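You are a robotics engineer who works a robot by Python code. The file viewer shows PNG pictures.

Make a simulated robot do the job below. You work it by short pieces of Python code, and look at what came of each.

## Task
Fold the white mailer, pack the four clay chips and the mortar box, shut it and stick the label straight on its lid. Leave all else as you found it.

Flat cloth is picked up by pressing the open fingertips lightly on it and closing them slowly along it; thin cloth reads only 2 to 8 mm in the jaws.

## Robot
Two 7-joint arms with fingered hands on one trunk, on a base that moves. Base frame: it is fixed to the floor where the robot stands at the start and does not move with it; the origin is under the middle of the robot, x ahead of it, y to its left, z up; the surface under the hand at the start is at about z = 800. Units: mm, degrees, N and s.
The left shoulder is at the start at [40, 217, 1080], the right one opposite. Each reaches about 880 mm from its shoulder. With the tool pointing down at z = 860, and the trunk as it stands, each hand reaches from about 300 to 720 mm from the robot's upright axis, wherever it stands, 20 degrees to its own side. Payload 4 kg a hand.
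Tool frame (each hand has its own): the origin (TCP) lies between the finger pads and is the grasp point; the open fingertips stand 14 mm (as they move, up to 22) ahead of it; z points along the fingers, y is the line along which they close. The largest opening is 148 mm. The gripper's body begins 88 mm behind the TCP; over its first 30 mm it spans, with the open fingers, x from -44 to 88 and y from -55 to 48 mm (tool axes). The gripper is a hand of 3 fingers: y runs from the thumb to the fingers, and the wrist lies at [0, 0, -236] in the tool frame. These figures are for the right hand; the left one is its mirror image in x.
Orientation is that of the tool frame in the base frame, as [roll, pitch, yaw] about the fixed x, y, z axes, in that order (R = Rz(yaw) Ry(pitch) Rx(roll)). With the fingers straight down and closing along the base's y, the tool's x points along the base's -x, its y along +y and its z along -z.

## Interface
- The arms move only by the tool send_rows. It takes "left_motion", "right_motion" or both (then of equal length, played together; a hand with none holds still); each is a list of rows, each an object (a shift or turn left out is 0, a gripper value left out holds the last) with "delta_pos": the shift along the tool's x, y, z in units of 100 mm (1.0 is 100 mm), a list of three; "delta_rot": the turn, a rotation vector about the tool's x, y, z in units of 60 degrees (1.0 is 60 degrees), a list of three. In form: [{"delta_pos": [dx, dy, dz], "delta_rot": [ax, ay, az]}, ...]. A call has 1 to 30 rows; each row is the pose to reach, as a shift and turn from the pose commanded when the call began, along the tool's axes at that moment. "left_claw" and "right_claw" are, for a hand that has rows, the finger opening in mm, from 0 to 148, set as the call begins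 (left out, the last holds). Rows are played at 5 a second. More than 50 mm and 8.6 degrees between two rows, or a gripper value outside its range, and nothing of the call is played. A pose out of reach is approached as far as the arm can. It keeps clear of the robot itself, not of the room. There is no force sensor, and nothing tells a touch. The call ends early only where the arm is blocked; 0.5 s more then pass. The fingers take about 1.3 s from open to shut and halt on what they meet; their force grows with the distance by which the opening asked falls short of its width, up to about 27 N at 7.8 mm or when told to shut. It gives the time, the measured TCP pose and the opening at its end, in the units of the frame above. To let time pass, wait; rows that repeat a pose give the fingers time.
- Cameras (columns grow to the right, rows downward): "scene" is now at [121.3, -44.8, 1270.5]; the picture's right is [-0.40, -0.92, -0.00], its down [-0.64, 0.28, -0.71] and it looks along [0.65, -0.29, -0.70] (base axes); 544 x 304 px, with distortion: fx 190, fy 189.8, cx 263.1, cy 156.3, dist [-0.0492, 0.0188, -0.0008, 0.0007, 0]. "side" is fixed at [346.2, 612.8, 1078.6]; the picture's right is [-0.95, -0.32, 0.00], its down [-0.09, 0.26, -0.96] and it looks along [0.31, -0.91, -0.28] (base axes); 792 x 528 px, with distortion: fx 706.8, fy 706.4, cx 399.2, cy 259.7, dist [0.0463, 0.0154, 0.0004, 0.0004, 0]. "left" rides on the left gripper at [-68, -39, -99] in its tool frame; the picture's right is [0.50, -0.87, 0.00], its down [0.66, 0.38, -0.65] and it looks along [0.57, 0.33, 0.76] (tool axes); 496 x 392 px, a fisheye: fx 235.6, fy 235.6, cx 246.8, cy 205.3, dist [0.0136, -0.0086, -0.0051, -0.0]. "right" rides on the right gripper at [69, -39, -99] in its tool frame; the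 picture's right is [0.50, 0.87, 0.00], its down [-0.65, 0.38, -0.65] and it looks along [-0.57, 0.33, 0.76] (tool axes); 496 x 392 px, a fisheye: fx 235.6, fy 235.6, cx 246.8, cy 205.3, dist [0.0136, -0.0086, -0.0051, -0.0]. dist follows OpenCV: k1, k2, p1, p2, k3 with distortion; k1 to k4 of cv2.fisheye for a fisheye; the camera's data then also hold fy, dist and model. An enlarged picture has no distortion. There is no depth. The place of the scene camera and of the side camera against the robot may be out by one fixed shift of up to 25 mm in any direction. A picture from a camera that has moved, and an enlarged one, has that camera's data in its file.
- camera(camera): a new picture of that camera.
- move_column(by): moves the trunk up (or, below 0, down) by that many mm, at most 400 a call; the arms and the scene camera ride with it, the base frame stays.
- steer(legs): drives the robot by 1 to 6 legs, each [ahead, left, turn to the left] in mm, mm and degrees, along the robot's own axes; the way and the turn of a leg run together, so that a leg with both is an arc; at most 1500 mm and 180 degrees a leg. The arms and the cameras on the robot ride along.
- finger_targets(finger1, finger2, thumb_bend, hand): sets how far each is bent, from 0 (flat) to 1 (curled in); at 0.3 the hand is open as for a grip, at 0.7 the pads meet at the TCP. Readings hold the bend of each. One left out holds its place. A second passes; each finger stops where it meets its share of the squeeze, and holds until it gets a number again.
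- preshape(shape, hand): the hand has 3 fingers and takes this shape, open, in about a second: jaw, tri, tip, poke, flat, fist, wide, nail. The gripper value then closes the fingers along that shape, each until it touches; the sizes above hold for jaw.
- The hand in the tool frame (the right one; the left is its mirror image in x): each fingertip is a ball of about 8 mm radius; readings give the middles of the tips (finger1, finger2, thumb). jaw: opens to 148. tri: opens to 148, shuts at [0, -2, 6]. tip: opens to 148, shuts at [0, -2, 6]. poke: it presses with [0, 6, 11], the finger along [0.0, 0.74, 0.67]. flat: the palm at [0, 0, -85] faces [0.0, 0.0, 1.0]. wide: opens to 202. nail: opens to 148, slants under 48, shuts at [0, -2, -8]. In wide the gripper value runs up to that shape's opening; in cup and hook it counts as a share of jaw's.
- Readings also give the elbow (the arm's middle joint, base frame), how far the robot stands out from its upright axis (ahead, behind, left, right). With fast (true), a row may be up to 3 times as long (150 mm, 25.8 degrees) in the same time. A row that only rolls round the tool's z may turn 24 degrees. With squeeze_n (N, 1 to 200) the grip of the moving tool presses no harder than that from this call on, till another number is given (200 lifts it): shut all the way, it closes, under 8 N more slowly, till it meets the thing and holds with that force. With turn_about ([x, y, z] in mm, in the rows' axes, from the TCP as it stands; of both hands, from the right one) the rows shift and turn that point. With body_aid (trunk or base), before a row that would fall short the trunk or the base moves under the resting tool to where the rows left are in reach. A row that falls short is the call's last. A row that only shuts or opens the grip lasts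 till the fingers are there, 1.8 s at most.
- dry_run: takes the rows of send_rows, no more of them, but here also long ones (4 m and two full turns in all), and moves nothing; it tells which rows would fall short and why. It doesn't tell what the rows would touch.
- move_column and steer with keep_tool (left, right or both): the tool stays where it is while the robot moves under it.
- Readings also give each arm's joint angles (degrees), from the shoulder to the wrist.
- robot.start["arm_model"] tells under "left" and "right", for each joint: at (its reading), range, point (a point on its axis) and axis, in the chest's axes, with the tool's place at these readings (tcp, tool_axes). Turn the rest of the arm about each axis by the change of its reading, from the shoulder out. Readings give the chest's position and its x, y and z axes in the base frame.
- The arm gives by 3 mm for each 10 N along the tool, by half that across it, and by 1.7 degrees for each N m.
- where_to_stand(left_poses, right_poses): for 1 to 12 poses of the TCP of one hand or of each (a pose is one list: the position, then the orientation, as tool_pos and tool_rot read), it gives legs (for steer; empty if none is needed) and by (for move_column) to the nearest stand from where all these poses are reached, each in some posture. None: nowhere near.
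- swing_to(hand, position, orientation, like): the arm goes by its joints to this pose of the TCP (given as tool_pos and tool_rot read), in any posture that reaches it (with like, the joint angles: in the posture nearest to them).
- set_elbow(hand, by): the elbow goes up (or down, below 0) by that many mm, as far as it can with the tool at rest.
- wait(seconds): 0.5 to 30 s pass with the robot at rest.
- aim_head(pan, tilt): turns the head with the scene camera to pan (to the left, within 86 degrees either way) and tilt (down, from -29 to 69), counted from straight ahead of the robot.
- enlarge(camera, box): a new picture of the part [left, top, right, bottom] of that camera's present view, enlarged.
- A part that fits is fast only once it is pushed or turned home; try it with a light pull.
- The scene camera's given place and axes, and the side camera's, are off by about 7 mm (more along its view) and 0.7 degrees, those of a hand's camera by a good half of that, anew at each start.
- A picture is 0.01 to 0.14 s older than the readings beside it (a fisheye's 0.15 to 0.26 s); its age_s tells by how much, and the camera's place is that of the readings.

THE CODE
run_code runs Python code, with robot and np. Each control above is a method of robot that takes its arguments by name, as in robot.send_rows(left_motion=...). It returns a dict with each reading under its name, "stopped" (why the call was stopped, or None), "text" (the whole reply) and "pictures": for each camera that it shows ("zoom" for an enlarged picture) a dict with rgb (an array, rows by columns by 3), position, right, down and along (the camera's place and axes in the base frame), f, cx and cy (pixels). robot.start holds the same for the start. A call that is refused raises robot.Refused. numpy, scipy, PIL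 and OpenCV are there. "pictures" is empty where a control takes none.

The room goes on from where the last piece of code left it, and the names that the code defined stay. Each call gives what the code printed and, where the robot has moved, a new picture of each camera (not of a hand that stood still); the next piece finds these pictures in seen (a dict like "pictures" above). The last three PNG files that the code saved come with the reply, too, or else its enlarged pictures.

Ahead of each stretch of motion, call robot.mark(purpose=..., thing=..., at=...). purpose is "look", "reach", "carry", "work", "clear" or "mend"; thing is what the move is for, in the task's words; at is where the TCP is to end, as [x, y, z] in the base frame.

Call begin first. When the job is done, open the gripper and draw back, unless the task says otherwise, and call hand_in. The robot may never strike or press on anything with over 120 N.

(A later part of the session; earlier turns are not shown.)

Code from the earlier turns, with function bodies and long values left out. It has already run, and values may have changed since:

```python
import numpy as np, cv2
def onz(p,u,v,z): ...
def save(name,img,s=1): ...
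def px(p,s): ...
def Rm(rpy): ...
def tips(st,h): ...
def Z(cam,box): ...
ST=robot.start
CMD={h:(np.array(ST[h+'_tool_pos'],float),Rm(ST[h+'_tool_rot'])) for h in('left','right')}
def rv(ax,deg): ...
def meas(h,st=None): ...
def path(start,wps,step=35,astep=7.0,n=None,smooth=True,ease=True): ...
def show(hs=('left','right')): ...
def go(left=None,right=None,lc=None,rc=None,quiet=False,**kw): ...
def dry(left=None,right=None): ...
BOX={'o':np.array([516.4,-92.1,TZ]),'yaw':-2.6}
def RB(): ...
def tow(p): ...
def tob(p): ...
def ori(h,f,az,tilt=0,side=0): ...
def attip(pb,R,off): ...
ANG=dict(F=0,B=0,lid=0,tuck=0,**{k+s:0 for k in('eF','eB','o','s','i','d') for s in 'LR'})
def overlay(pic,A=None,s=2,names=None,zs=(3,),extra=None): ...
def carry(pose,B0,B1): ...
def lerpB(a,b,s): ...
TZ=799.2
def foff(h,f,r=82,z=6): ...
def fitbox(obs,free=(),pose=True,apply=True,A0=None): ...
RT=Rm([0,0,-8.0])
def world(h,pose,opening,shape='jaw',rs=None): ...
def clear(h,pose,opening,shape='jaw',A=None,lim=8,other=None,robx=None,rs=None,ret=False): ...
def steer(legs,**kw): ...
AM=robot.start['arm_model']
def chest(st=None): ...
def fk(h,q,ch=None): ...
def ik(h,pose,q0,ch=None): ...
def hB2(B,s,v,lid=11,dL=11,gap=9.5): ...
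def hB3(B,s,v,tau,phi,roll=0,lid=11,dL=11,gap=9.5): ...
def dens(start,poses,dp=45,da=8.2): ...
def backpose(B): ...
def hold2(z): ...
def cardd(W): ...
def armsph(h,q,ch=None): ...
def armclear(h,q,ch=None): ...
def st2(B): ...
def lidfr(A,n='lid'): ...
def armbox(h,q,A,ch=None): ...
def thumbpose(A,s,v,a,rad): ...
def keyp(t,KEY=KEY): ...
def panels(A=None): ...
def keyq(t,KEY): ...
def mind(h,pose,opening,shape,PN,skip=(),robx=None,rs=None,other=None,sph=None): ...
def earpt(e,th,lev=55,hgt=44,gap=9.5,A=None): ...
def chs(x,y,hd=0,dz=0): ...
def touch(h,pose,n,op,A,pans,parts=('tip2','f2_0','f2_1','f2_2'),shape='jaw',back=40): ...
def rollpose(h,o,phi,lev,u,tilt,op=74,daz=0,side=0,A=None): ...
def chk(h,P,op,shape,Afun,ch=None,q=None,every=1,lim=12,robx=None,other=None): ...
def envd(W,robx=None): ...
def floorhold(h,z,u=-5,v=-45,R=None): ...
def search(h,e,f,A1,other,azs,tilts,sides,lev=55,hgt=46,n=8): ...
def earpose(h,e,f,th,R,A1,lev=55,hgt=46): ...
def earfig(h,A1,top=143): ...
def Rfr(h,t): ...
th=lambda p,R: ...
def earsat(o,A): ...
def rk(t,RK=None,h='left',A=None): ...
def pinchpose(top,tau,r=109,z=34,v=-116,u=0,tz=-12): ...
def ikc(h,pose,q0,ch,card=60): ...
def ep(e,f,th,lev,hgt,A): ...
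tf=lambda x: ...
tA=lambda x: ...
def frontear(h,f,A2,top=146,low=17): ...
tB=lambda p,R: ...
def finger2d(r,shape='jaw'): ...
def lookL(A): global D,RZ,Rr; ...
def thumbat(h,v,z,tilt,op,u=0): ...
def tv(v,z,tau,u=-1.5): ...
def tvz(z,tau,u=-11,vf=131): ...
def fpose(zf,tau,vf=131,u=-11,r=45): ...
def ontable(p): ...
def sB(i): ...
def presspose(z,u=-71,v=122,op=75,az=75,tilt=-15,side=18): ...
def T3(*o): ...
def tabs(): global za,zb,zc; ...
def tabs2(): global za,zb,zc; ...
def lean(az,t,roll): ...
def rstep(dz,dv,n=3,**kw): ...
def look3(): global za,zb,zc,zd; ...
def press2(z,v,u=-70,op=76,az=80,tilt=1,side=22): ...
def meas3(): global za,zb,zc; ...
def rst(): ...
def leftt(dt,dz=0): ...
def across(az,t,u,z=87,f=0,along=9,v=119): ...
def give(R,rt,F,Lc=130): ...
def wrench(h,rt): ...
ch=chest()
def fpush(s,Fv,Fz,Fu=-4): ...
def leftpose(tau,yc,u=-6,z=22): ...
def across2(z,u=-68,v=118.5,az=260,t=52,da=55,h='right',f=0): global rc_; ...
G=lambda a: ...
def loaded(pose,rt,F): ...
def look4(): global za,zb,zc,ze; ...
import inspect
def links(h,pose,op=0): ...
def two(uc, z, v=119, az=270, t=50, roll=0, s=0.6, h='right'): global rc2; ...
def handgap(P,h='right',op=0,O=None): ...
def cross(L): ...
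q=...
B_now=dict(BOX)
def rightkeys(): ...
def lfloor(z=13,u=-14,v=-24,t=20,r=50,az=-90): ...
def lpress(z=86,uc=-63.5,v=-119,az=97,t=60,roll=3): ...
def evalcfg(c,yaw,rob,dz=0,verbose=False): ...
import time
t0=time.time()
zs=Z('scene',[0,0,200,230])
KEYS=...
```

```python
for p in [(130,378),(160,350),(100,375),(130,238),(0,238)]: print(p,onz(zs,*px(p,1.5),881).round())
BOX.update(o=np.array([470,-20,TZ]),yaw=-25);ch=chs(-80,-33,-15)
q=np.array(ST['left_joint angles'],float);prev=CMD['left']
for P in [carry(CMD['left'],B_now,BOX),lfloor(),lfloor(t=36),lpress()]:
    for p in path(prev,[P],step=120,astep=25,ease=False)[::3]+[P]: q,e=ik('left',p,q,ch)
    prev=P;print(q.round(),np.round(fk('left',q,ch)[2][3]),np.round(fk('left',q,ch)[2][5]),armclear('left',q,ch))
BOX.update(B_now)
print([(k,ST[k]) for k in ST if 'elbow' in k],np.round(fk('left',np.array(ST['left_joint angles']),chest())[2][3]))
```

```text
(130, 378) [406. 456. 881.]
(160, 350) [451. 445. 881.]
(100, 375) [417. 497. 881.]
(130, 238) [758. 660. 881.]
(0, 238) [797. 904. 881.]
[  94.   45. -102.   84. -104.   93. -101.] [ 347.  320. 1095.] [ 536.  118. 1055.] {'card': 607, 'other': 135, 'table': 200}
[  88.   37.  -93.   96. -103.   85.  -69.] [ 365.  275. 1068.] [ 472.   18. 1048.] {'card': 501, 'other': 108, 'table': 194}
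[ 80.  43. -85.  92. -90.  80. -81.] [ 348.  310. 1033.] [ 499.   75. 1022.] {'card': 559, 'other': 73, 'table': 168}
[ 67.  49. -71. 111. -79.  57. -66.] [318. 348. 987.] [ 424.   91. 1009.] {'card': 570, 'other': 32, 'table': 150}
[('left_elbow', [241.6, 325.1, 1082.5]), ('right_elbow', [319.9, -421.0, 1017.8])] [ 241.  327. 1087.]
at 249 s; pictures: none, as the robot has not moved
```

```python
KEYS=[(0,0,58,-48,74),(20,12,54,-42,65),(45,15,52,-30,54),(70,16,50,-18,43),(86,21,59,-11,35),(85,50,52,-11,24),(85,95,47,-11,18)]
def edge(X): return -((np.array(X)-[351.6,181.5,0])@RT)[...,0]
for c,yaw in [((479,-21),-42),((470,-40),-42),((470,-30),-45)]:
    BOX.update(o=np.array([c[0],c[1],TZ]),yaw=yaw)
    print(c,yaw,'corner beyond edge',edge(tow([-81,-124.6,0])).round(),'press',edge(tow([-64,-119,0])).round())
    for k in KEYS[:3]:
        A,P=rollpose('right',*k);print('  ',k,tob(P[0]).round(),clear('right',P,74,A=A,lim=25,robx=(-75,40,-25)),links('right',P,74)[:,3].round().tolist())
    BOX.update(B_now)
for c,yaw,rob in [((470,-40),-42,(-80,-33,-20)),((470,-40),-42,(-78,20,-25)),((470,-40),-42,(-70,60,-28)),((470,-40),-42,(-55,100,-32))]:
    print(c,yaw,rob,evalcfg(c,yaw,rob))
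```

```text
(479, -21) -42 corner beyond edge -18.0 press -35.0
   (0, 0, 58, -48, 74) [ -48. -281.  -65.] table:cam=16.6 table:tip2=22.4 iR:f2_2=0 iR:f2_1=1.5 [[-9.0, -281.0, -88.0], [-87.0, -281.0, -88.0], [-48.0, -263.0, -23.0]]
   (20, 12, 54, -42, 65) [ -42. -279.    5.] table:tip0=-3.6 table:f0_2=-3.1 iR:f2_2=0 iR:f2_1=4.5 [[-3.0, -283.0, -18.0], [-81.0, -283.0, -18.0], [-42.0, -254.0, 44.0]]
   (45, 15, 52, -30, 54) [ -30. -248.   65.] iR:f2_2=0 iR:tip2=1.6 [[9.0, -256.0, 43.0], [-69.0, -256.0, 43.0], [-30.0, -216.0, 98.0]]
(470, -40) -42 corner beyond edge -11.0 press -28.0
   (0, 0, 58, -48, 74) [ -48. -281.  -65.] table:cam=22.9 iR:f2_2=0 iR:f2_1=1.5 [[-9.0, -281.0, -88.0], [-87.0, -281.0, -88.0], [-48.0, -263.0, -23.0]]
   (20, 12, 54, -42, 65) [ -42. -279.    5.] table:tip0=2.7 table:f0_2=3.1 iR:f2_2=0 iR:f2_1=4.5 [[-3.0, -283.0, -18.0], [-81.0, -283.0, -18.0], [-42.0, -254.0, 44.0]]
   (45, 15, 52, -30, 54) [ -30. -248.   65.] iR:f2_2=0 iR:tip2=1.6 [[9.0, -256.0, 43.0], [-69.0, -256.0, 43.0], [-30.0, -216.0, 98.0]]
(470, -30) -45 corner beyond edge -7.0 press -24.0
   (0, 0, 58, -48, 74) [ -48. -281.  -65.] iR:f2_2=0 iR:f2_1=1.5 [[-9.0, -281.0, -88.0], [-87.0, -281.0, -88.0], [-48.0, -263.0, -23.0]]
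   (20, 12, 54, -42, 65) [ -42. -279.    5.] table:tip0=16.1 table:f0_2=16.8 iR:f2_2=0 iR:f2_1=4.5 [[-3.0, -283.0, -18.0], [-81.0, -283.0, -18.0], [-42.0, -254.0, 44.0]]
   (45, 15, 52, -30, 54) [ -30. -248.   65.] iR:f2_2=0 iR:tip2=1.6 [[9.0, -256.0, 43.0], [-69.0, -256.0, 43.0], [-30.0, -216.0, 98.0]]
(470, -40) -42 (-80, -33, -20) [('right', 6, np.float64(0.0), 163, 389), ('left', 38, np.float64(0.0), 480, 46)]
(470, -40) -42 (-78, 20, -25) [('right', 14, np.float64(0.0), 202, 389), ('left', 36, np.float64(0.0), 480, 38)]
(470, -40) -42 (-70, 60, -28) [('right', 19, np.float64(0.0), 202, 389), ('left', 34, np.float64(0.0), 480, 30)]
(470, -40) -42 (-55, 100, -32) [('right', 25, np.float64(0.0), 202, 389), ('left', 31, np.float64(0.0), 480, 24)]
at 249 s; pictures: none, as the robot has not moved
```

```python
B_new=dict(o=np.array([473,-30,TZ]),yaw=-45.)
BOX.update(B_new)
def hook(ut,vt,tw,t,r1,r2,rt,zf=13):
    # left hand: two fingertips on the floor, thumb tip at (ut,vt); tilt t about the line through the fingertips
    R=ori('left',2,-90+tw,0);f1,f2,th=foff('left',0,r1),foff('left',1,r2),foff('left',2,rt)
    ax=R@(np.array(f1)-f2);ax/=np.linalg.norm(ax)
    R1=rv(ax,t)@R
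    if (R1@(np.array(th)-f1))[2]<0: R1=rv(ax,-t)@R
    zt=zf+(R1@(np.array(th)-f1))[2]
    return attip([ut,vt,zt],R1,th),zt
Ae={**ANG,'eFR':88,'eBR':88};PNe=panels(Ae);out=[]
for tw in(-10,0,10,20):
  for r1,r2 in((30,30),(40,40),(45,25),(25,45),(50,50)):
    for rt in(70,82):
      for t in(22,26):
        P,zt=hook(-4,-135,tw,t,r1,r2,rt)
        m=mind('left',P,0,'jaw',{k:v for k,v in PNe.items() if k not in('base','eFR','eBR')},rs=[r1,r2,rt],robx=(-62,85,-32))
        out.append((m[0],tw,r1,r2,rt,t,round(zt),m[1:],tob(np.array([P[0]+P[1]@foff('left',f,r) for f,r in((0,r1),(1,r2))])).round()[:,:2].tolist()))
for o in sorted(out,key=lambda x:-x[0])[:14]: print(o)
BOX.update(B_now)
for rob in[(-62,85,-32),(-60,100,-35),(-70,70,-32)]: print(rob,evalcfg((473,-30),-45,rob))
evalcfg((473,-30),-45,(-62,85,-32),verbose=True)
```

```text
(1.8, 0, 45, 25, 70, 26, 50, ('lid', 'cam'), [[36.0, -51.0], [-24.0, -61.0]])
(1.6, 0, 45, 25, 82, 26, 55, ('lid', 'cam'), [[37.0, -40.0], [-24.0, -50.0]])
(0.5, 0, 45, 25, 70, 22, 45, ('lid', 'cam'), [[36.0, -49.0], [-25.0, -59.0]])
(0.4, 0, 45, 25, 82, 22, 49, ('lid', 'cam'), [[36.0, -37.0], [-25.0, -47.0]])
(0.3, 10, 45, 25, 70, 22, 45, ('F', 'f1_1'), [[20.0, -43.0], [-38.0, -63.0]])
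(0.2, 10, 45, 25, 70, 26, 50, ('F', 'f1_1'), [[21.0, -45.0], [-37.0, -66.0]])
(-1.0, 10, 30, 30, 70, 22, 45, ('F', 'f1_1'), [[8.0, -53.0], [-43.0, -62.0]])
(-1.1, 10, 30, 30, 70, 26, 50, ('F', 'f1_1'), [[8.0, -55.0], [-43.0, -64.0]])
(-1.4, 10, 45, 25, 82, 26, 55, ('F', 'f1_1'), [[19.0, -35.0], [-38.0, -55.0]])
(-1.5, 10, 45, 25, 82, 22, 49, ('F', 'f1_1'), [[19.0, -32.0], [-39.0, -52.0]])
(-3.0, 10, 30, 30, 82, 22, 49, ('F', 'f1_1'), [[6.0, -42.0], [-45.0, -51.0]])
(-3.0, 10, 30, 30, 82, 26, 56, ('F', 'f1_1'), [[6.0, -45.0], [-45.0, -54.0]])
(-5.9, 10, 40, 40, 70, 22, 47, ('F', 'f1_1'), [[16.0, -47.0], [-53.0, -59.0]])
(-5.9, 10, 40, 40, 70, 26, 52, ('F', 'f1_1'), [[16.0, -49.0], [-52.0, -61.0]])
(-62, 85, -32) [('right', 18, np.float64(0.0), 231, 375), ('left', 32, np.float64(0.0), 489, 37)]
(-60, 100, -35) [('right', 22, np.float64(0.0), 231, 375), ('left', 31, np.float64(0.0), 489, 39)]
(-70, 70, -32) [('right', 18, np.float64(0.0), 231, 375), ('left', 33, np.float64(0.0), 489, 43)]
right [ 27.  52. -61. 109. -62.  30. -90.] 0.0 {'card': 231, 'other': 599, 'table': 137} (174, 'iR')
right [ 47.  58. -71. 122. -90.  30. -47.] 0.0 {'card': 240, 'other': 599, 'table': 152} (183, 'iR')
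right [  63.   52.  -72.  126. -111.   50.  -22.] 0.0 {'card': 267, 'other': 578, 'table': 190} (202, 'iR')
right [  78.   39.  -76.  121. -115.   67.  -15.] 0.0 {'card': 281, 'other': 536, 'table': 228} (166, 'dR')
right [  86.   29.  -80.  112. -115.   76.  -14.] 0.0 {'card': 272, 'other': 503, 'table': 257} (132, 'dR')
right [  92.   20.  -85.  104. -114.   84.  -16.] 0.0 {'card': 273, 'other': 467, 'table': 265} (113, 'dR')
right [  93.   14.  -90.   98. -115.   86.  -17.] 0.0 {'card': 268, 'other': 428, 'table': 249} (80, 'tuck')
right [  91.    7.  -96.   90. -116.   89.  -20.] 0.0 {'card': 262, 'other': 375, 'table': 205} (52, 'tuck')
left [  94.   48. -102.   83. -105.   95. -108.] 0.0 {'card': 574, 'other': 134, 'table': 200} (40, 'dL')
left [  87.   42.  -93.   99. -103.   86.  -74.] 0.0 {'card': 489, 'other': 107, 'table': 194} (46, 'tuck')
left [ 80.  47. -85.  93. -89.  83. -87.] 0.0 {'card': 538, 'other': 76, 'table': 168} (45, 'lid')
left [ 67.  54. -72. 112. -73.  61. -76.] 0.0 {'card': 571, 'other': 37, 'table': 154} (79, 'F')
at 249 s; pictures: none, as the robot has not moved
```

```python
BOX.update(B_new);out=[]
for ut in(-22,-30):
 for tw in(-25,-18,-10):
  for r1,r2 in((36,36),(44,44),(50,50)):
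    for rt in(82,):
      for t in(24,):
        P,zt=hook(ut,-135,tw,t,r1,r2,rt)
        m=mind('left',P,0,'jaw',{k:v for k,v in PNe.items() if k not in('base','eFR')},rs=[r1,r2,rt],robx=(-62,85,-32))
        out.append((m[0],ut,tw,r1,r2,rt,t,round(zt),m[1:],tob(np.array([P[0]+P[1]@foff('left',f,r) for f,r in((0,r1),(1,r2))])).round()[:,:2].tolist()))
for o in sorted(out,key=lambda x:-x[0])[:10]: print(o)
# equal radii (plain claw value)
for r in(50,56,62):
  for tw in(-25,-18,-10):
    P,zt=hook(-26,-135,tw,28,r,r,r)
    print(r,tw,round(zt),mind('left',P,0,'jaw',{k:v for k,v in PNe.items() if k not in('base','eFR')},rs=[r]*3,robx=(-62,85,-32)),links('left',P,2*(r-8))[:,3].round().tolist(),links('left',P,2*(r-8))[2,2].round())
BOX.update(B_now)
```

```text
(5.0, -30, -10, 36, 36, 82, 24, 54, ('table', 'tip0'), [[17.0, -50.0], [-45.0, -40.0]])
(5.0, -30, -10, 44, 44, 82, 24, 55, ('table', 'tip0'), [[24.0, -48.0], [-51.0, -35.0]])
(5.0, -30, -10, 50, 50, 82, 24, 57, ('table', 'tip0'), [[30.0, -46.0], [-56.0, -31.0]])
(-2.2, -22, -10, 44, 44, 82, 24, 55, ('lid', 'cam'), [[32.0, -48.0], [-43.0, -35.0]])
(-2.2, -22, -10, 50, 50, 82, 24, 57, ('lid', 'cam'), [[38.0, -46.0], [-48.0, -31.0]])
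(-2.3, -22, -10, 36, 36, 82, 24, 54, ('lid', 'cam'), [[25.0, -50.0], [-37.0, -40.0]])
(-2.8, -30, -18, 50, 50, 82, 24, 57, ('lid', 'cam'), [[41.0, -55.0], [-41.0, -29.0]])
(-2.9, -30, -18, 44, 44, 82, 24, 55, ('lid', 'cam'), [[36.0, -56.0], [-37.0, -33.0]])
(-3.0, -30, -18, 36, 36, 82, 24, 54, ('lid', 'cam'), [[28.0, -58.0], [-31.0, -38.0]])
(-10.2, -30, -25, 50, 50, 82, 24, 57, ('tuck', 'wrist'), [[51.0, -65.0], [-28.0, -28.0]])
50 -25 48 (-7.8, 'tuck', 'wrist') [[41.0, -93.0, 13.0], [-37.0, -57.0, 13.0], [-26.0, -135.0, 48.0]] [ -25. -133.   70.]
50 -18 48 (-0.1, 'lid', 'cam') [[36.0, -85.0, 13.0], [-47.0, -59.0, 13.0], [-26.0, -135.0, 48.0]] [ -25. -133.   70.]
50 -10 48 (5.0, 'table', 'tip0') [[28.0, -77.0, 13.0], [-57.0, -62.0, 13.0], [-26.0, -135.0, 48.0]] [ -26. -133.   70.]
56 -25 52 (-9.9, 'tuck', 'wrist') [[49.0, -88.0, 13.0], [-39.0, -47.0, 13.0], [-26.0, -135.0, 52.0]] [ -24. -131.   74.]
56 -18 52 (-1.7, 'lid', 'cam') [[43.0, -79.0, 13.0], [-49.0, -49.0, 13.0], [-26.0, -135.0, 52.0]] [ -25. -131.   74.]
56 -10 52 (4.7, 'lid', 'cam') [[35.0, -70.0, 13.0], [-61.0, -54.0, 13.0], [-26.0, -135.0, 52.0]] [ -25. -131.   74.]
62 -25 57 (-12.1, 'tuck', 'wrist') [[57.0, -83.0, 13.0], [-40.0, -38.0, 13.0], [-26.0, -135.0, 57.0]] [ -23. -129.   78.]
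62 -18 57 (-3.3, 'lid', 'cam') [[50.0, -73.0, 13.0], [-52.0, -40.0, 13.0], [-26.0, -135.0, 57.0]] [ -24. -129.   78.]
62 -10 57 (3.8, 'lid', 'cam') [[41.0, -63.0, 13.0], [-65.0, -45.0, 13.0], [-26.0, -135.0, 57.0]] [ -25. -129.   78.]
at 249 s; pictures: none, as the robot has not moved
```

```python
print({k:v for k,v in ST.items() if 'robot' in k or 'stands' in k or 'out' in k})
x0,y0,h0=ST['robot x, y, heading'];leg=[0.5,123.3,-47]
Lw=world('left',meas('left'),33.6,rs=[47,33,0])
def arc(leg,s):
    th=np.radians(leg[2]*s);k=np.sinc(th/2/np.pi);d=Rm([0,0,h0+np.degrees(th)/2])@np.array([leg[0],leg[1],0])*s*k;return (x0+d[0],y0+d[1],h0+leg[2]*s)
ql=np.array(ST['left_joint angles'],float);qr=np.array(ST['right_joint angles'],float)
for s in np.linspace(0,1,9):
    rb=arc(leg,s);Rz=Rm([0,0,rb[2]-h0]);P=(np.array([rb[0],rb[1],0])+Rz@(meas('right')[0]-[x0,y0,0]),Rz@meas('right')[1]);ch=chs(*rb)
    ql,e=ik('left',meas('left'),ql,ch)
    print(np.round(rb),tob(P[0]).round(),mind('right',P,0,'jaw',panels(),robx=rb),handgap(P),armbox('right',qr,ANG,ch),armclear('right',qr,ch)['card'],ql.round(),armclear('left',ql,ch)['other'],armbox('left',ql,ANG,ch))
```

```text
{'robot x, y, heading': [-80.2, -33.5, 15.0], 'stands out': [606.0, 276.0, 326.0, 548.0], "left joints allow a turn about the tool's z of": [120.0, -250.0], "right joints allow a turn about the tool's z of": [310.0, -120.0]}
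[-80. -34.  15.] [-67. 112. 109.] (17.4, 'F', 'f1_2') (np.float64(6.6), 'f2_2', 'palm') (100, 'F') 69 [  91.   12.  -97.   84. -110.   89.  -53.] 141 (41, 'dL')
[-83. -18.   9.] [-73.  81. 109.] (17.6, 'F', 'f1_2') (np.float64(23.2), 'f2_2', 'palm') (105, 'F') 83 [  91.   18.  -97.   89. -112.   89.  -48.] 139 (41, 'dL')
[-85.  -3.   3.] [-82.  51. 109.] (19.2, 'F', 'tip1') (np.float64(47.9), 'f2_2', 'palm') (116, 'F') 111 [  91.   23.  -96.   94. -113.   89.  -42.] 136 (41, 'dL')
[-85.  12.  -3.] [-95.  22. 109.] (18.6, 'F', 'f0_2') (np.float64(76.5), 'f2_2', 'palm') (135, 'F') 143 [  91.   29.  -96.   99. -114.   89.  -37.] 129 (41, 'dL')
[-83.  28.  -8.] [-110.   -5.  109.] (23.3, 'F', 'f0_2') (np.float64(107.1), 'tip2', 'palm') (159, 'F') 167 [  91.   35.  -96.  104. -116.   89.  -32.] 124 (41, 'dL')
[-80.  43. -14.] [-128.  -31.  109.] (36.6, 'F', 'f0_2') (np.float64(138.2), 'tip2', 'palm') (186, 'F') 196 [  91.   41.  -96.  109. -118.   89.  -27.] 121 (41, 'dL')
[-76.  57. -20.] [-149.  -55.  109.] (55.7, 'F', 'f0_2') (np.float64(169.4), 'tip2', 'palm') (216, 'F') 211 [  90.   47.  -96.  114. -119.   90.  -22.] 120 (41, 'dL')
[-70.  72. -26.] [-171.  -76.  109.] (77.7, 'F', 'f0_2') (np.float64(200.4), 'tip2', 'palm') (248, 'F') 221 [  90.   53.  -96.  120. -121.   90.  -17.] 119 (40, 'dL')
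[-62.  85. -32.] [-196.  -95.  109.] (93.2, 'table', 'f1_2') (np.float64(231.1), 'tip2', 'palm') (280, 'F') 235 [  90.   59.  -96.  125. -123.   91.  -12.] 118 (37, 'dL')
at 249 s; pictures: none, as the robot has not moved
```

```python
robot.mark(purpose='reach',thing='right side flap of the mailer',at=[305.,-186.,908.])
r=steer([leg],keep_tool='left');show(['left','right'])
print(r['text'][:200])
```

```text
steer None [-64.4, 84.4, -30.7] 256.2
left pos [422.   82.4 824.2] err [-1.5  0.9  0.6] aerr 0.4 open 33.1 q [90.6, 59.4, -95.6, 125.3, -122.6, 90.9, -11.5] 
   tips(box) [[36.6, 147.1, 11.1], [-31.5, 148.2, 16.5], [-5.7, 125.9, 24.0]]
right pos [ 309.4 -177.1  906.1] err [-0.7  0.8  2.6] aerr 0.1 open 0.0 q [74.4, 50.1, -79.3, 115.9, -81.9, 44.8, -49.2] 
   tips(box) [[-183.1, -89.8, 103.3], [-189.2, -81.7, 103.6], [-182.5, -81.9, 110.2]]
t: 256.2
left_tool_pos: [422.0, 82.4, 824.2]
left_tool_rot: [-170.3, 0.2, -171.4]
left_opening: 33.1
left_shape: fingers
left_bend: [0.48, 0.57, 0.75]
left_fingertips: [[-38.4, 28.5, 9.4], [29.1, 18.7
at 256 s; pictures: scene, right, left, side
```

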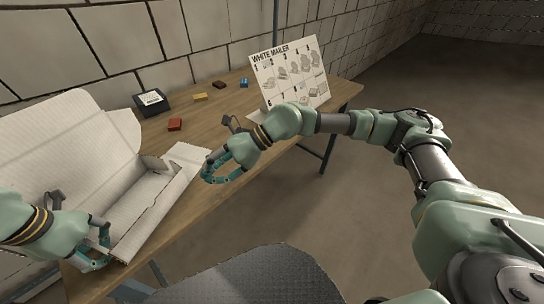

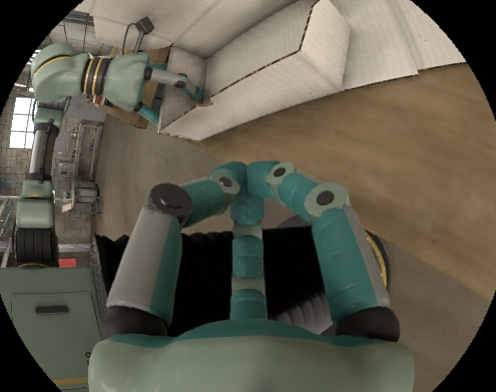

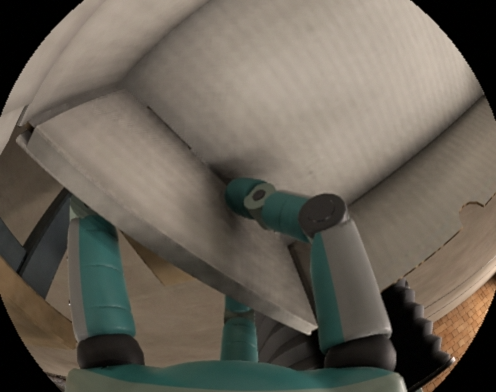

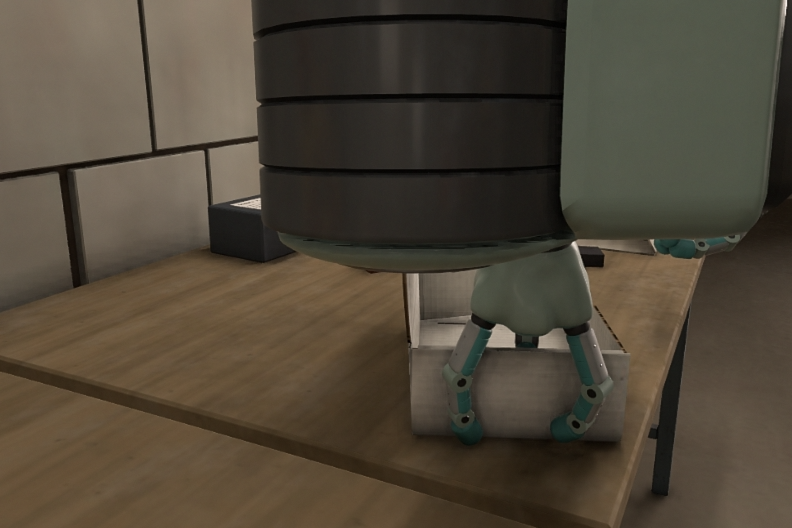

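```python
BOX.update(o=B_now['o']+[-0.4,12.6,0],yaw=B_now['yaw']+0.3)
za=Z('right',[130,0,450,150]);save('a.png',overlay(za,ANG,s=2))
zb=Z('scene',[0,80,230,280]);save('b.png',overlay(zb,ANG,s=2))
```

```text
at 256 s; pictures: a.png, b.png
```

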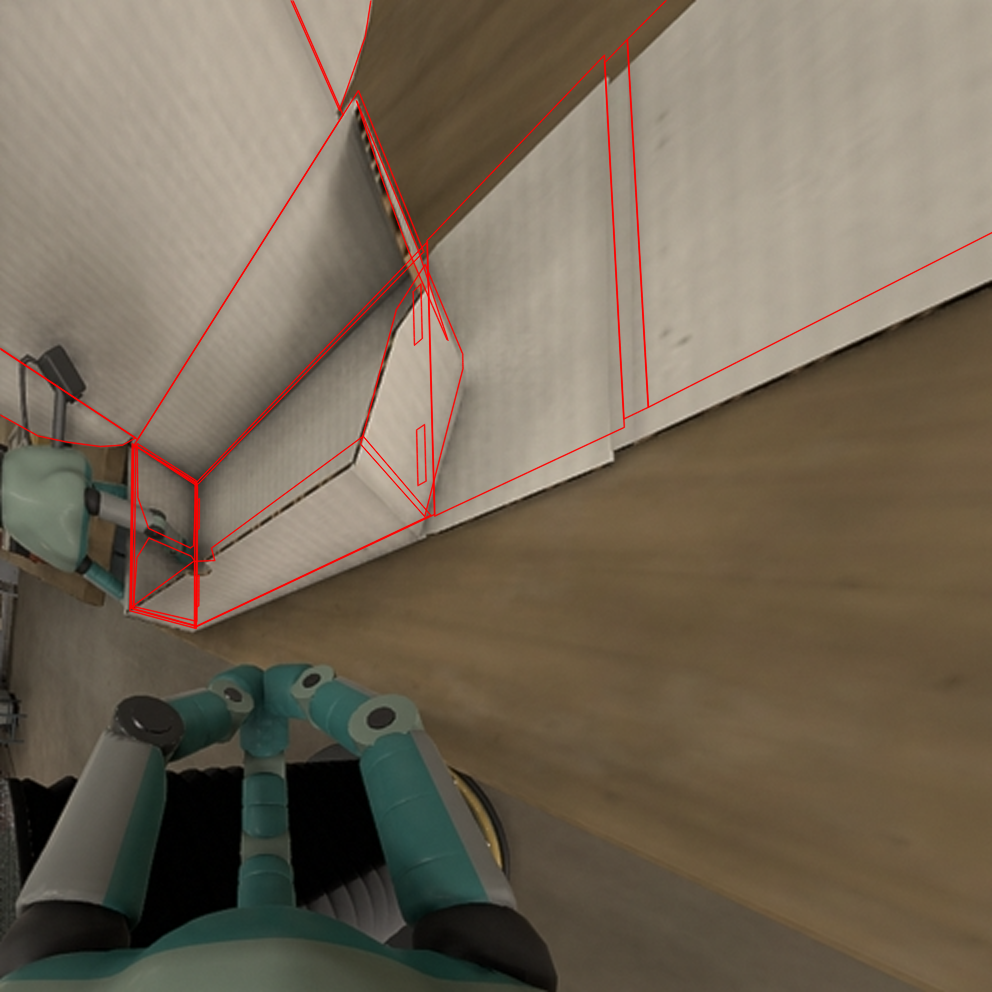

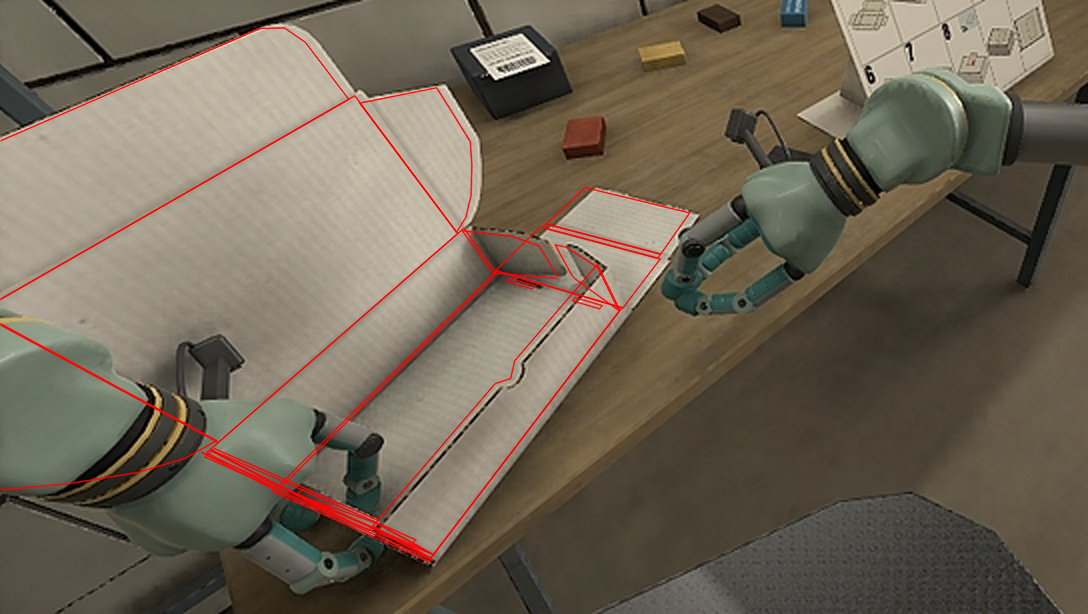

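```python
ANG['tv']=126.
obs=[(za,2,(612,458),'oR',(-82,-197),3),(za,2,(608,79),'oR',(82,-197),3),(za,2,(427,535),'oR',(-82,-124.6),3),(za,2,(354,461),'F',(-153.3,-122),1.5),(za,2,(197,631),'oL',(-82,124.6),0),(za,2,(356,100),'B',(152,-122),1.5),
(zb,2,(586,187),'iR',(75.5,-274.3),3),(zb,2,(699,215),'iR',(-75.5,-274.3),3),(zb,2,(606,265),'F',(-153.3,-122),1.5),(zb,2,(432,567),'oL',(-82,124.6),0)]
fitbox(obs,free=('tilt','F','B'))
print(tob(tips(ST,'left')))
```

```text
fit [455.7 -25.8] yaw 16.23 {'tilt': np.float64(-0.3), 'F': np.float64(91.6), 'B': np.float64(87.0)} res mm [ 2.   5.1  1.1  0.7  6.2  1.  10.8  1.6  3.8  4. ]
[[ 39.5 134.5  11.1]
 [-28.6 134.6  16.5]
 [ -2.4 112.6  24. ]]
at 256 s; pictures: none, as the robot has not moved
```

```python
ANG.update(tilt=0,F=90,B=89)
B0=dict(BOX);B1=dict(o=np.array([473,-30,TZ]),yaw=-45.)
BOX.update(B1);K0=rollpose('right',*KEYS[0])[1];ev1=RB()[:,1]
Rw1=(tow([-40,-310,70]),ori('right',2,90,-64));Rw2=(K0[0]-48*ev1+[0,0,45],ori('right',2,90,-72));Rw3=(K0[0]-45*ev1+[0,0,-10],K0[1])
BOX.update(B0)
N=14;ss=np.arange(1,N+1)/N;ss=ss-0.35*np.sin(2*np.pi*ss)/(2*np.pi)
Lp=[carry((CMD['left'][0]+[0,0,2.5*min(1,3*s)],CMD['left'][1]),B0,lerpB(B0,B1,s)) for s in ss]
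Rp=path(CMD['right'],[Rw1,Rw2,Rw3],n=N)
ql=np.array(ST['left_joint angles'],float);qr=np.array(ST['right_joint angles'],float)
for s,l,r in zip(ss,Lp,Rp):
    BOX.update(lerpB(B0,B1,s));ql,e1=ik('left',l,ql);qr,e2=ik('right',r,qr)
    print(tob(r[0]).round(),mind('right',r,74,'jaw',panels()),qr.round(),armclear('right',qr)['table'],ql.round(),armclear('left',ql)['other'],armbox('left',ql,ANG),np.round(fk('left',ql)[2][3]))
BOX.update(B0); print(len(Rp)); dry(Lp,Rp)
```

```text
[-192. -118.  104.] (74.6, 'table', 'tip0') [ 73.  53. -79. 117. -81.  43. -50.] 186 [  91.   59.  -96.  122. -121.   90.  -17.] 120 (38, 'dL') [ 414.  402. 1080.]
[-201. -133.  101.] (72.2, 'table', 'tip0') [ 71.  56. -79. 119. -81.  42. -49.] 190 [  91.   59.  -96.  121. -120.   90.  -22.] 121 (38, 'dL') [ 414.  402. 1081.]
[-210. -151.   97.] (67.7, 'table', 'tip0') [ 70.  59. -78. 122. -81.  40. -49.] 194 [  91.   59.  -97.  118. -118.   89.  -28.] 122 (38, 'dL') [ 414.  402. 1082.]
[-215. -174.   91.] (61.9, 'table', 'tip0') [ 67.  62. -78. 124. -80.  37. -49.] 199 [  92.   59.  -97.  116. -116.   89.  -35.] 124 (38, 'dL') [ 414.  401. 1084.]
[-215. -200.   81.] (57.0, 'table', 'tip0') [ 65.  66. -78. 126. -79.  34. -49.] 203 [  92.   58.  -98.  112. -114.   89.  -43.] 126 (39, 'dL') [ 416.  397. 1086.]
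[-206. -226.   70.] (52.9, 'table', 'tip0') [ 62.  68. -79. 127. -79.  30. -48.] 205 [  93.   57.  -98.  108. -112.   89.  -52.] 128 (39, 'dL') [ 418.  392. 1088.]
[-190. -251.   53.] (46.1, 'table', 'tip0') [ 55.  69. -76. 126. -72.  27. -58.] 197 [  93.   56.  -99.  104. -111.   90.  -61.] 129 (39, 'dL') [ 421.  383. 1089.]
[-170. -274.   30.] (42.5, 'table', 'tip0') [ 47.  68. -72. 123. -65.  27. -70.] 187 [  94.   54. -100.  100. -109.   90.  -70.] 131 (39, 'dL') [ 425.  373. 1091.]
[-147. -292.    4.] (41.7, 'iR', 'tip0') [ 38.  67. -67. 120. -58.  27. -82.] 178 [  94.   52. -101.   95. -107.   91.  -79.] 133 (39, 'dL') [ 429.  362. 1093.]
[-123. -306.  -18.] (39.4, 'iR', 'tip2') [ 32.  65. -63. 116. -53.  29. -91.] 171 [  94.   51. -101.   91. -106.   92.  -87.] 134 (39, 'dL') [ 432.  350. 1094.]
[-101. -315.  -35.] (20.4, 'iR', 'tip2') [ 28.  63. -61. 114. -51.  31. -96.] 168 [  95.   49. -102.   88. -105.   93.  -93.] 136 (39, 'dL') [ 435.  339. 1096.]
[ -81. -320.  -50.] (18.8, 'iR', 'tip2') [  26.   61.  -59.  111.  -50.   32. -100.] 166 [  95.   47. -102.   85. -104.   93.  -99.] 137 (39, 'dL') [ 437.  329. 1097.]
[ -64. -324.  -63.] (28.3, 'iR', 'tip2') [  24.   60.  -58.  109.  -50.   33. -104.] 165 [  95.   46. -103.   82. -104.   94. -104.] 138 (39, 'dL') [ 439.  320. 1098.]
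[ -48. -326.  -75.] (37.4, 'iR', 'f2_2') [  22.   58.  -58.  107.  -49.   34. -106.] 164 [  95.   44. -103.   80. -103.   95. -108.] 138 (39, 'dL') [ 440.  312. 1098.]
14
every row is in reach
left fingertips at the last pose, as now bent (base frame): [[594.0, 35.0, 812.0], [546.0, 83.0, 818.0], [550.0, 50.0, 825.0]]
right fingertips at the last pose, as now bent (base frame): [[214.0, -226.0, 725.0], [207.0, -219.0, 725.0], [213.0, -220.0, 732.0]]
at 256 s; pictures: scene, side
```

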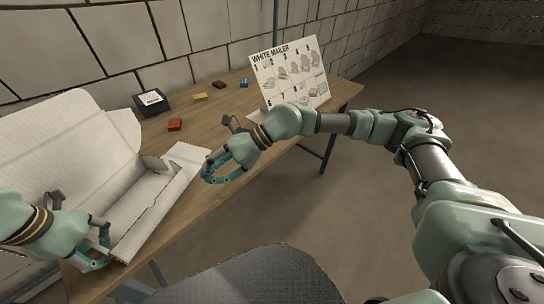

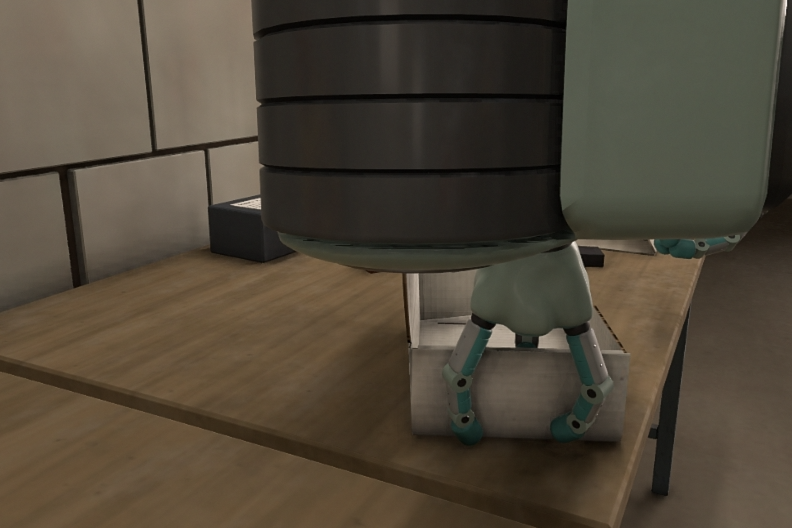

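```python
robot.mark(purpose='carry',thing='white mailer',at=[float(x) for x in Lp[-1][0]])
go(left=Lp,right=Rp,rc=74)
BOX.update(B1)
za=Z('right',[150,0,450,220]);save('a.png',overlay(za,ANG,s=2))
zb=Z('scene',[0,60,230,260]);save('b.png',overlay(zb,ANG,s=2))
zc=Z('side',[150,180,700,440]);save('c.png',overlay(zc,ANG,s=1.5))
```

```text
t 260.0
left pos [549.6  50.5 827. ] err [-2.   0.6  0.9] aerr 0.4 open 33.4 q [95.3, 45.2, -103.0, 81.5, -103.6, 94.6, -106.7] 
   tips(box) [[150.9, 21.8, 14.4], [117.2, 80.5, 19.3], [110.6, 46.9, 26.8]]
right pos [ 207.1 -226.4  727.7] err [-1.5 -0.2  3.5] aerr 0.4 open 73.8 q [23.0, 59.6, -58.4, 108.8, -49.1, 33.0, -105.1] 
   tips(box) [[-276.5, -157.3, -94.4], [-313.6, -88.8, -94.4], [-278.6, -114.1, -30.8]]
at 260 s; pictures: scene, right, left, side, a.png, b.png, c.png
```

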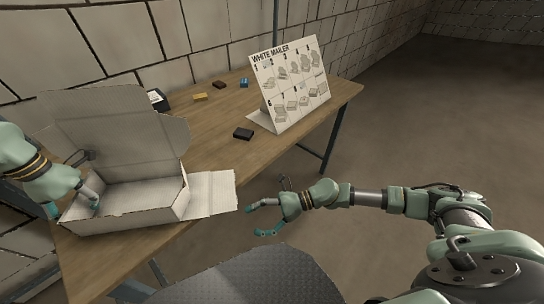

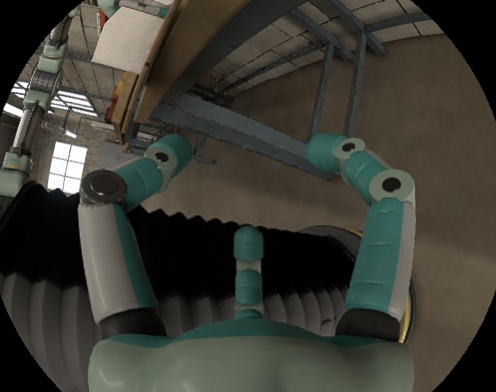

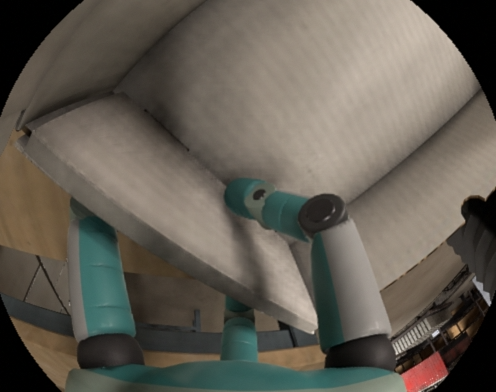

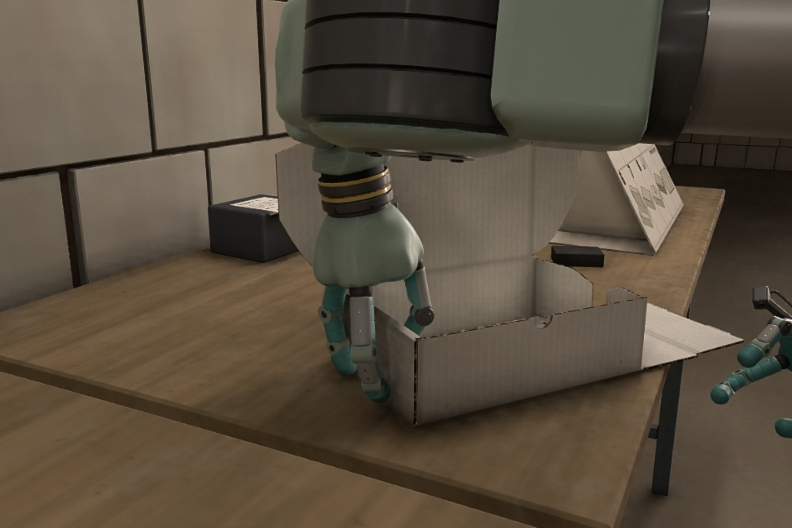

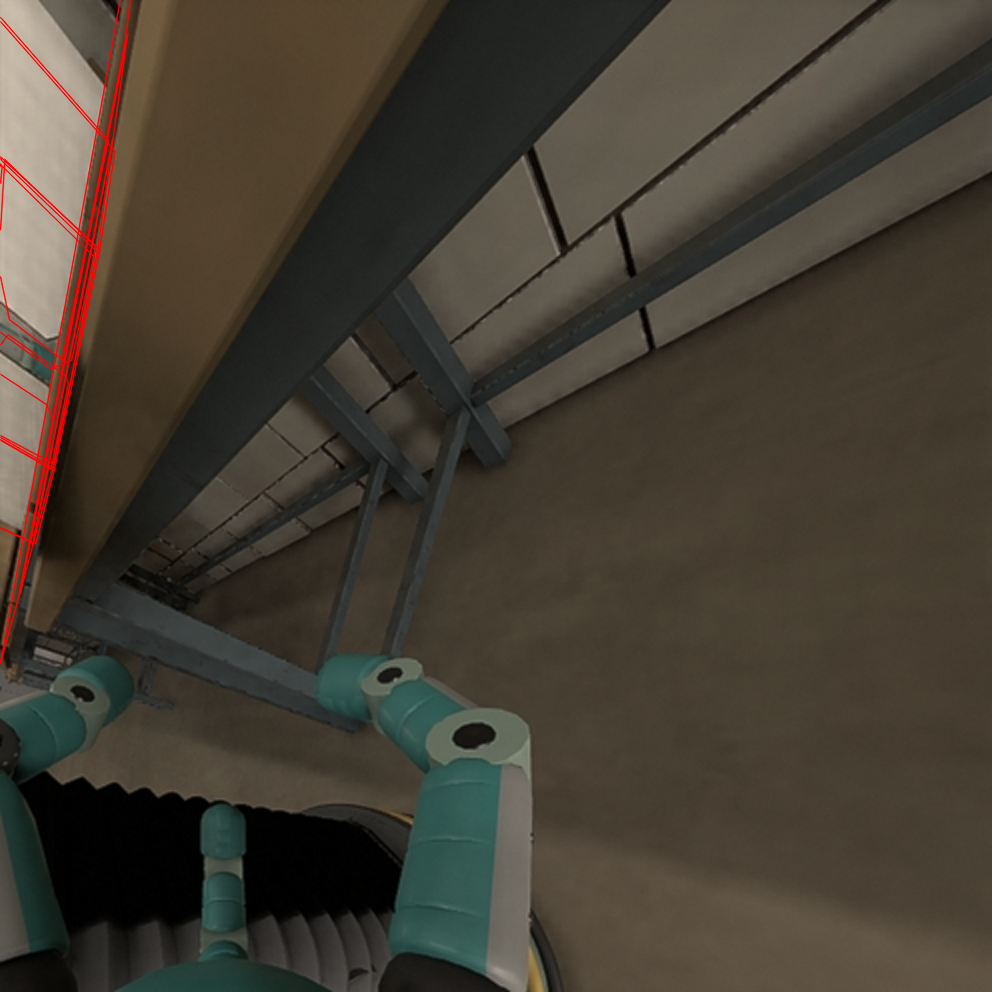

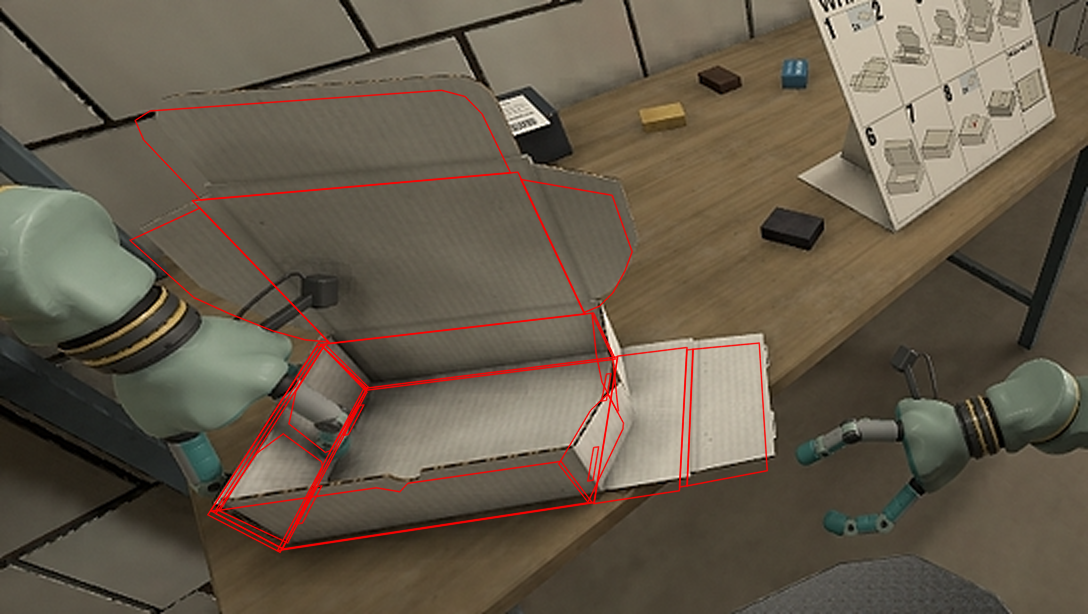

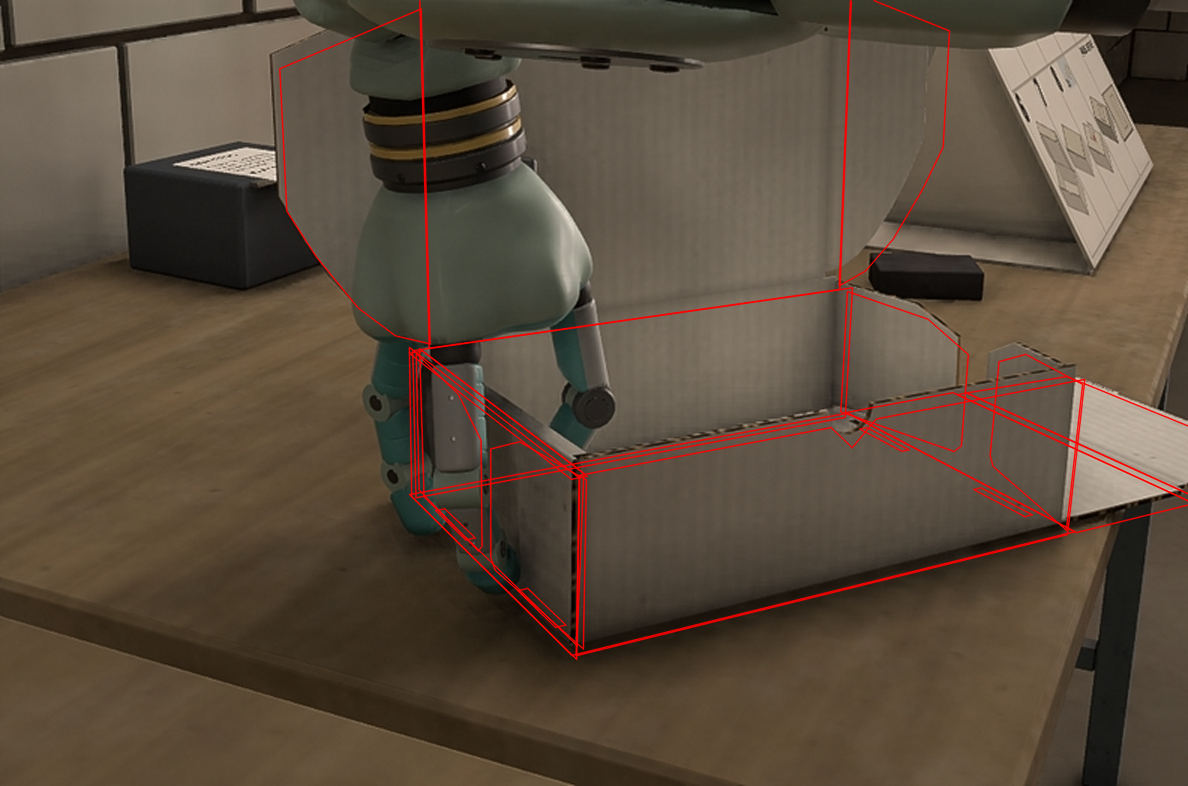

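```python
Rh=ori('left',2,-90,0)
p0=(CMD['left'][0]-[0,0,3.5],CMD['left'][1]);b=tob(p0[0]);print(b)
Wp=[(tow([b[0]-5,b[1]+2,60]),p0[1]),(tow([-6,b[1],106]),ori('left',2,-90,-6)),(tow([-10,70,112]),Rh),(tow([-10,46,70]),Rh),floorhold('left',17,-10,45,Rh)]
Lp=[p0,p0]+path(p0,Wp,step=30)+path(Wp[-1],[floorhold('left',4.5,-10,45,Rh)],n=2)
ql=np.array(ST['left_joint angles'],float)
for l in Lp:
    ql,e1=ik('left',l,ql);print(tob(l[0]).round(),clear('left',l,84,lim=9),armbox('left',ql,ANG))
```

```text
[ -0.9 112.1  23.4]
[ -1. 112.  23.] table:tip1=5 table:tip0=5.3 base:tip0=3.1 base:f0_2=9 lid:cam=-5.8 eFL:tip1=8.5 eBL:tip0=-3.1 eBL:f0_2=-1.8 oL:tip0=-5.1 oL:f0_2=-3.9 sL:f0_0=7.2 iL:tip0=1.4 iL:f0_2=2.6 (37, 'dL')
[ -1. 112.  23.] table:tip1=5 table:tip0=5.3 base:tip0=3.1 base:f0_2=9 lid:cam=-5.8 eFL:tip1=8.5 eBL:tip0=-3.1 eBL:f0_2=-1.8 oL:tip0=-5.1 oL:f0_2=-3.9 sL:f0_0=7.2 iL:tip0=1.4 iL:f0_2=2.6 (37, 'dL')
[ -4. 114.  40.] lid:cam=-2.2 eBL:tip0=-1.7 eBL:f0_2=-0.4 oL:tip0=-3.6 oL:f0_2=-2.4 sL:f0_1=8.3 iL:tip0=2.9 iL:f0_2=4.1 (43, 'tuck')
[ -6. 114.  60.] lid:cam=0.6 eBL:tip0=-1.3 eBL:f0_2=0 oL:tip0=-3.1 oL:f0_2=-1.9 sL:f0_2=3.3 sL:f0_1=5 iL:tip0=3.4 iL:f0_2=4.6 (46, 'tuck')
[ -6. 113.  91.] lid:cam=-0.6 tuck:cam=7.9 eBL:tip0=7.3 oL:tip0=2.5 oL:tip1=6.8 sL:tip0=2.5 sL:tip1=6.8 iL:tip0=8.1 (52, 'tuck')
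[ -7. 106. 108.] lid:cam=-1.3 tuck:cam=-1.1 (55, 'tuck')
[-10.  69. 112.] lid:cam=2.1 tuck:cam=2.2 (56, 'tuck')
[-10.  50.  87.] lid:cam=1.2 (47, 'tuck')
[-10.  46.  61.] lid:cam=0 (44, 'tuck')
[-10.  45.  40.] F:f1_1=6.2 lid:cam=-0.7 (43, 'tuck')
[-10.  45.  23.] table:tip0=9 table:tip1=9 base:tip0=5.9 base:tip1=5.9 F:f1_1=3.6 F:f1_0=8.2 lid:cam=-1.4 (43, 'tuck')
[-10.  45.  17.] table:tip0=2.7 table:tip1=2.7 base:tip0=-0.3 base:tip1=-0.3 F:f1_1=3.6 F:f1_0=7.7 lid:cam=-1.6 (43, 'tuck')
[-10.  45.  10.] table:tip0=-3.5 table:tip1=-3.5 base:tip0=-6.5 base:tip1=-6.5 F:f1_1=3.6 F:f1_0=7.7 lid:cam=-1.9 (42, 'tuck')
at 260 s; pictures: none, as the robot has not moved
```

```python
z1=Z('side',[400,230,760,440]);save('a.png',z1,1.5)
z2=Z('scene',[20,70,260,250]);save('b.png',z2,1.5)
z3=Z('side',[260,130,620,340]);save('c.png',z3,1.5)
```

```text
at 260 s; pictures: a.png, b.png, c.png
```

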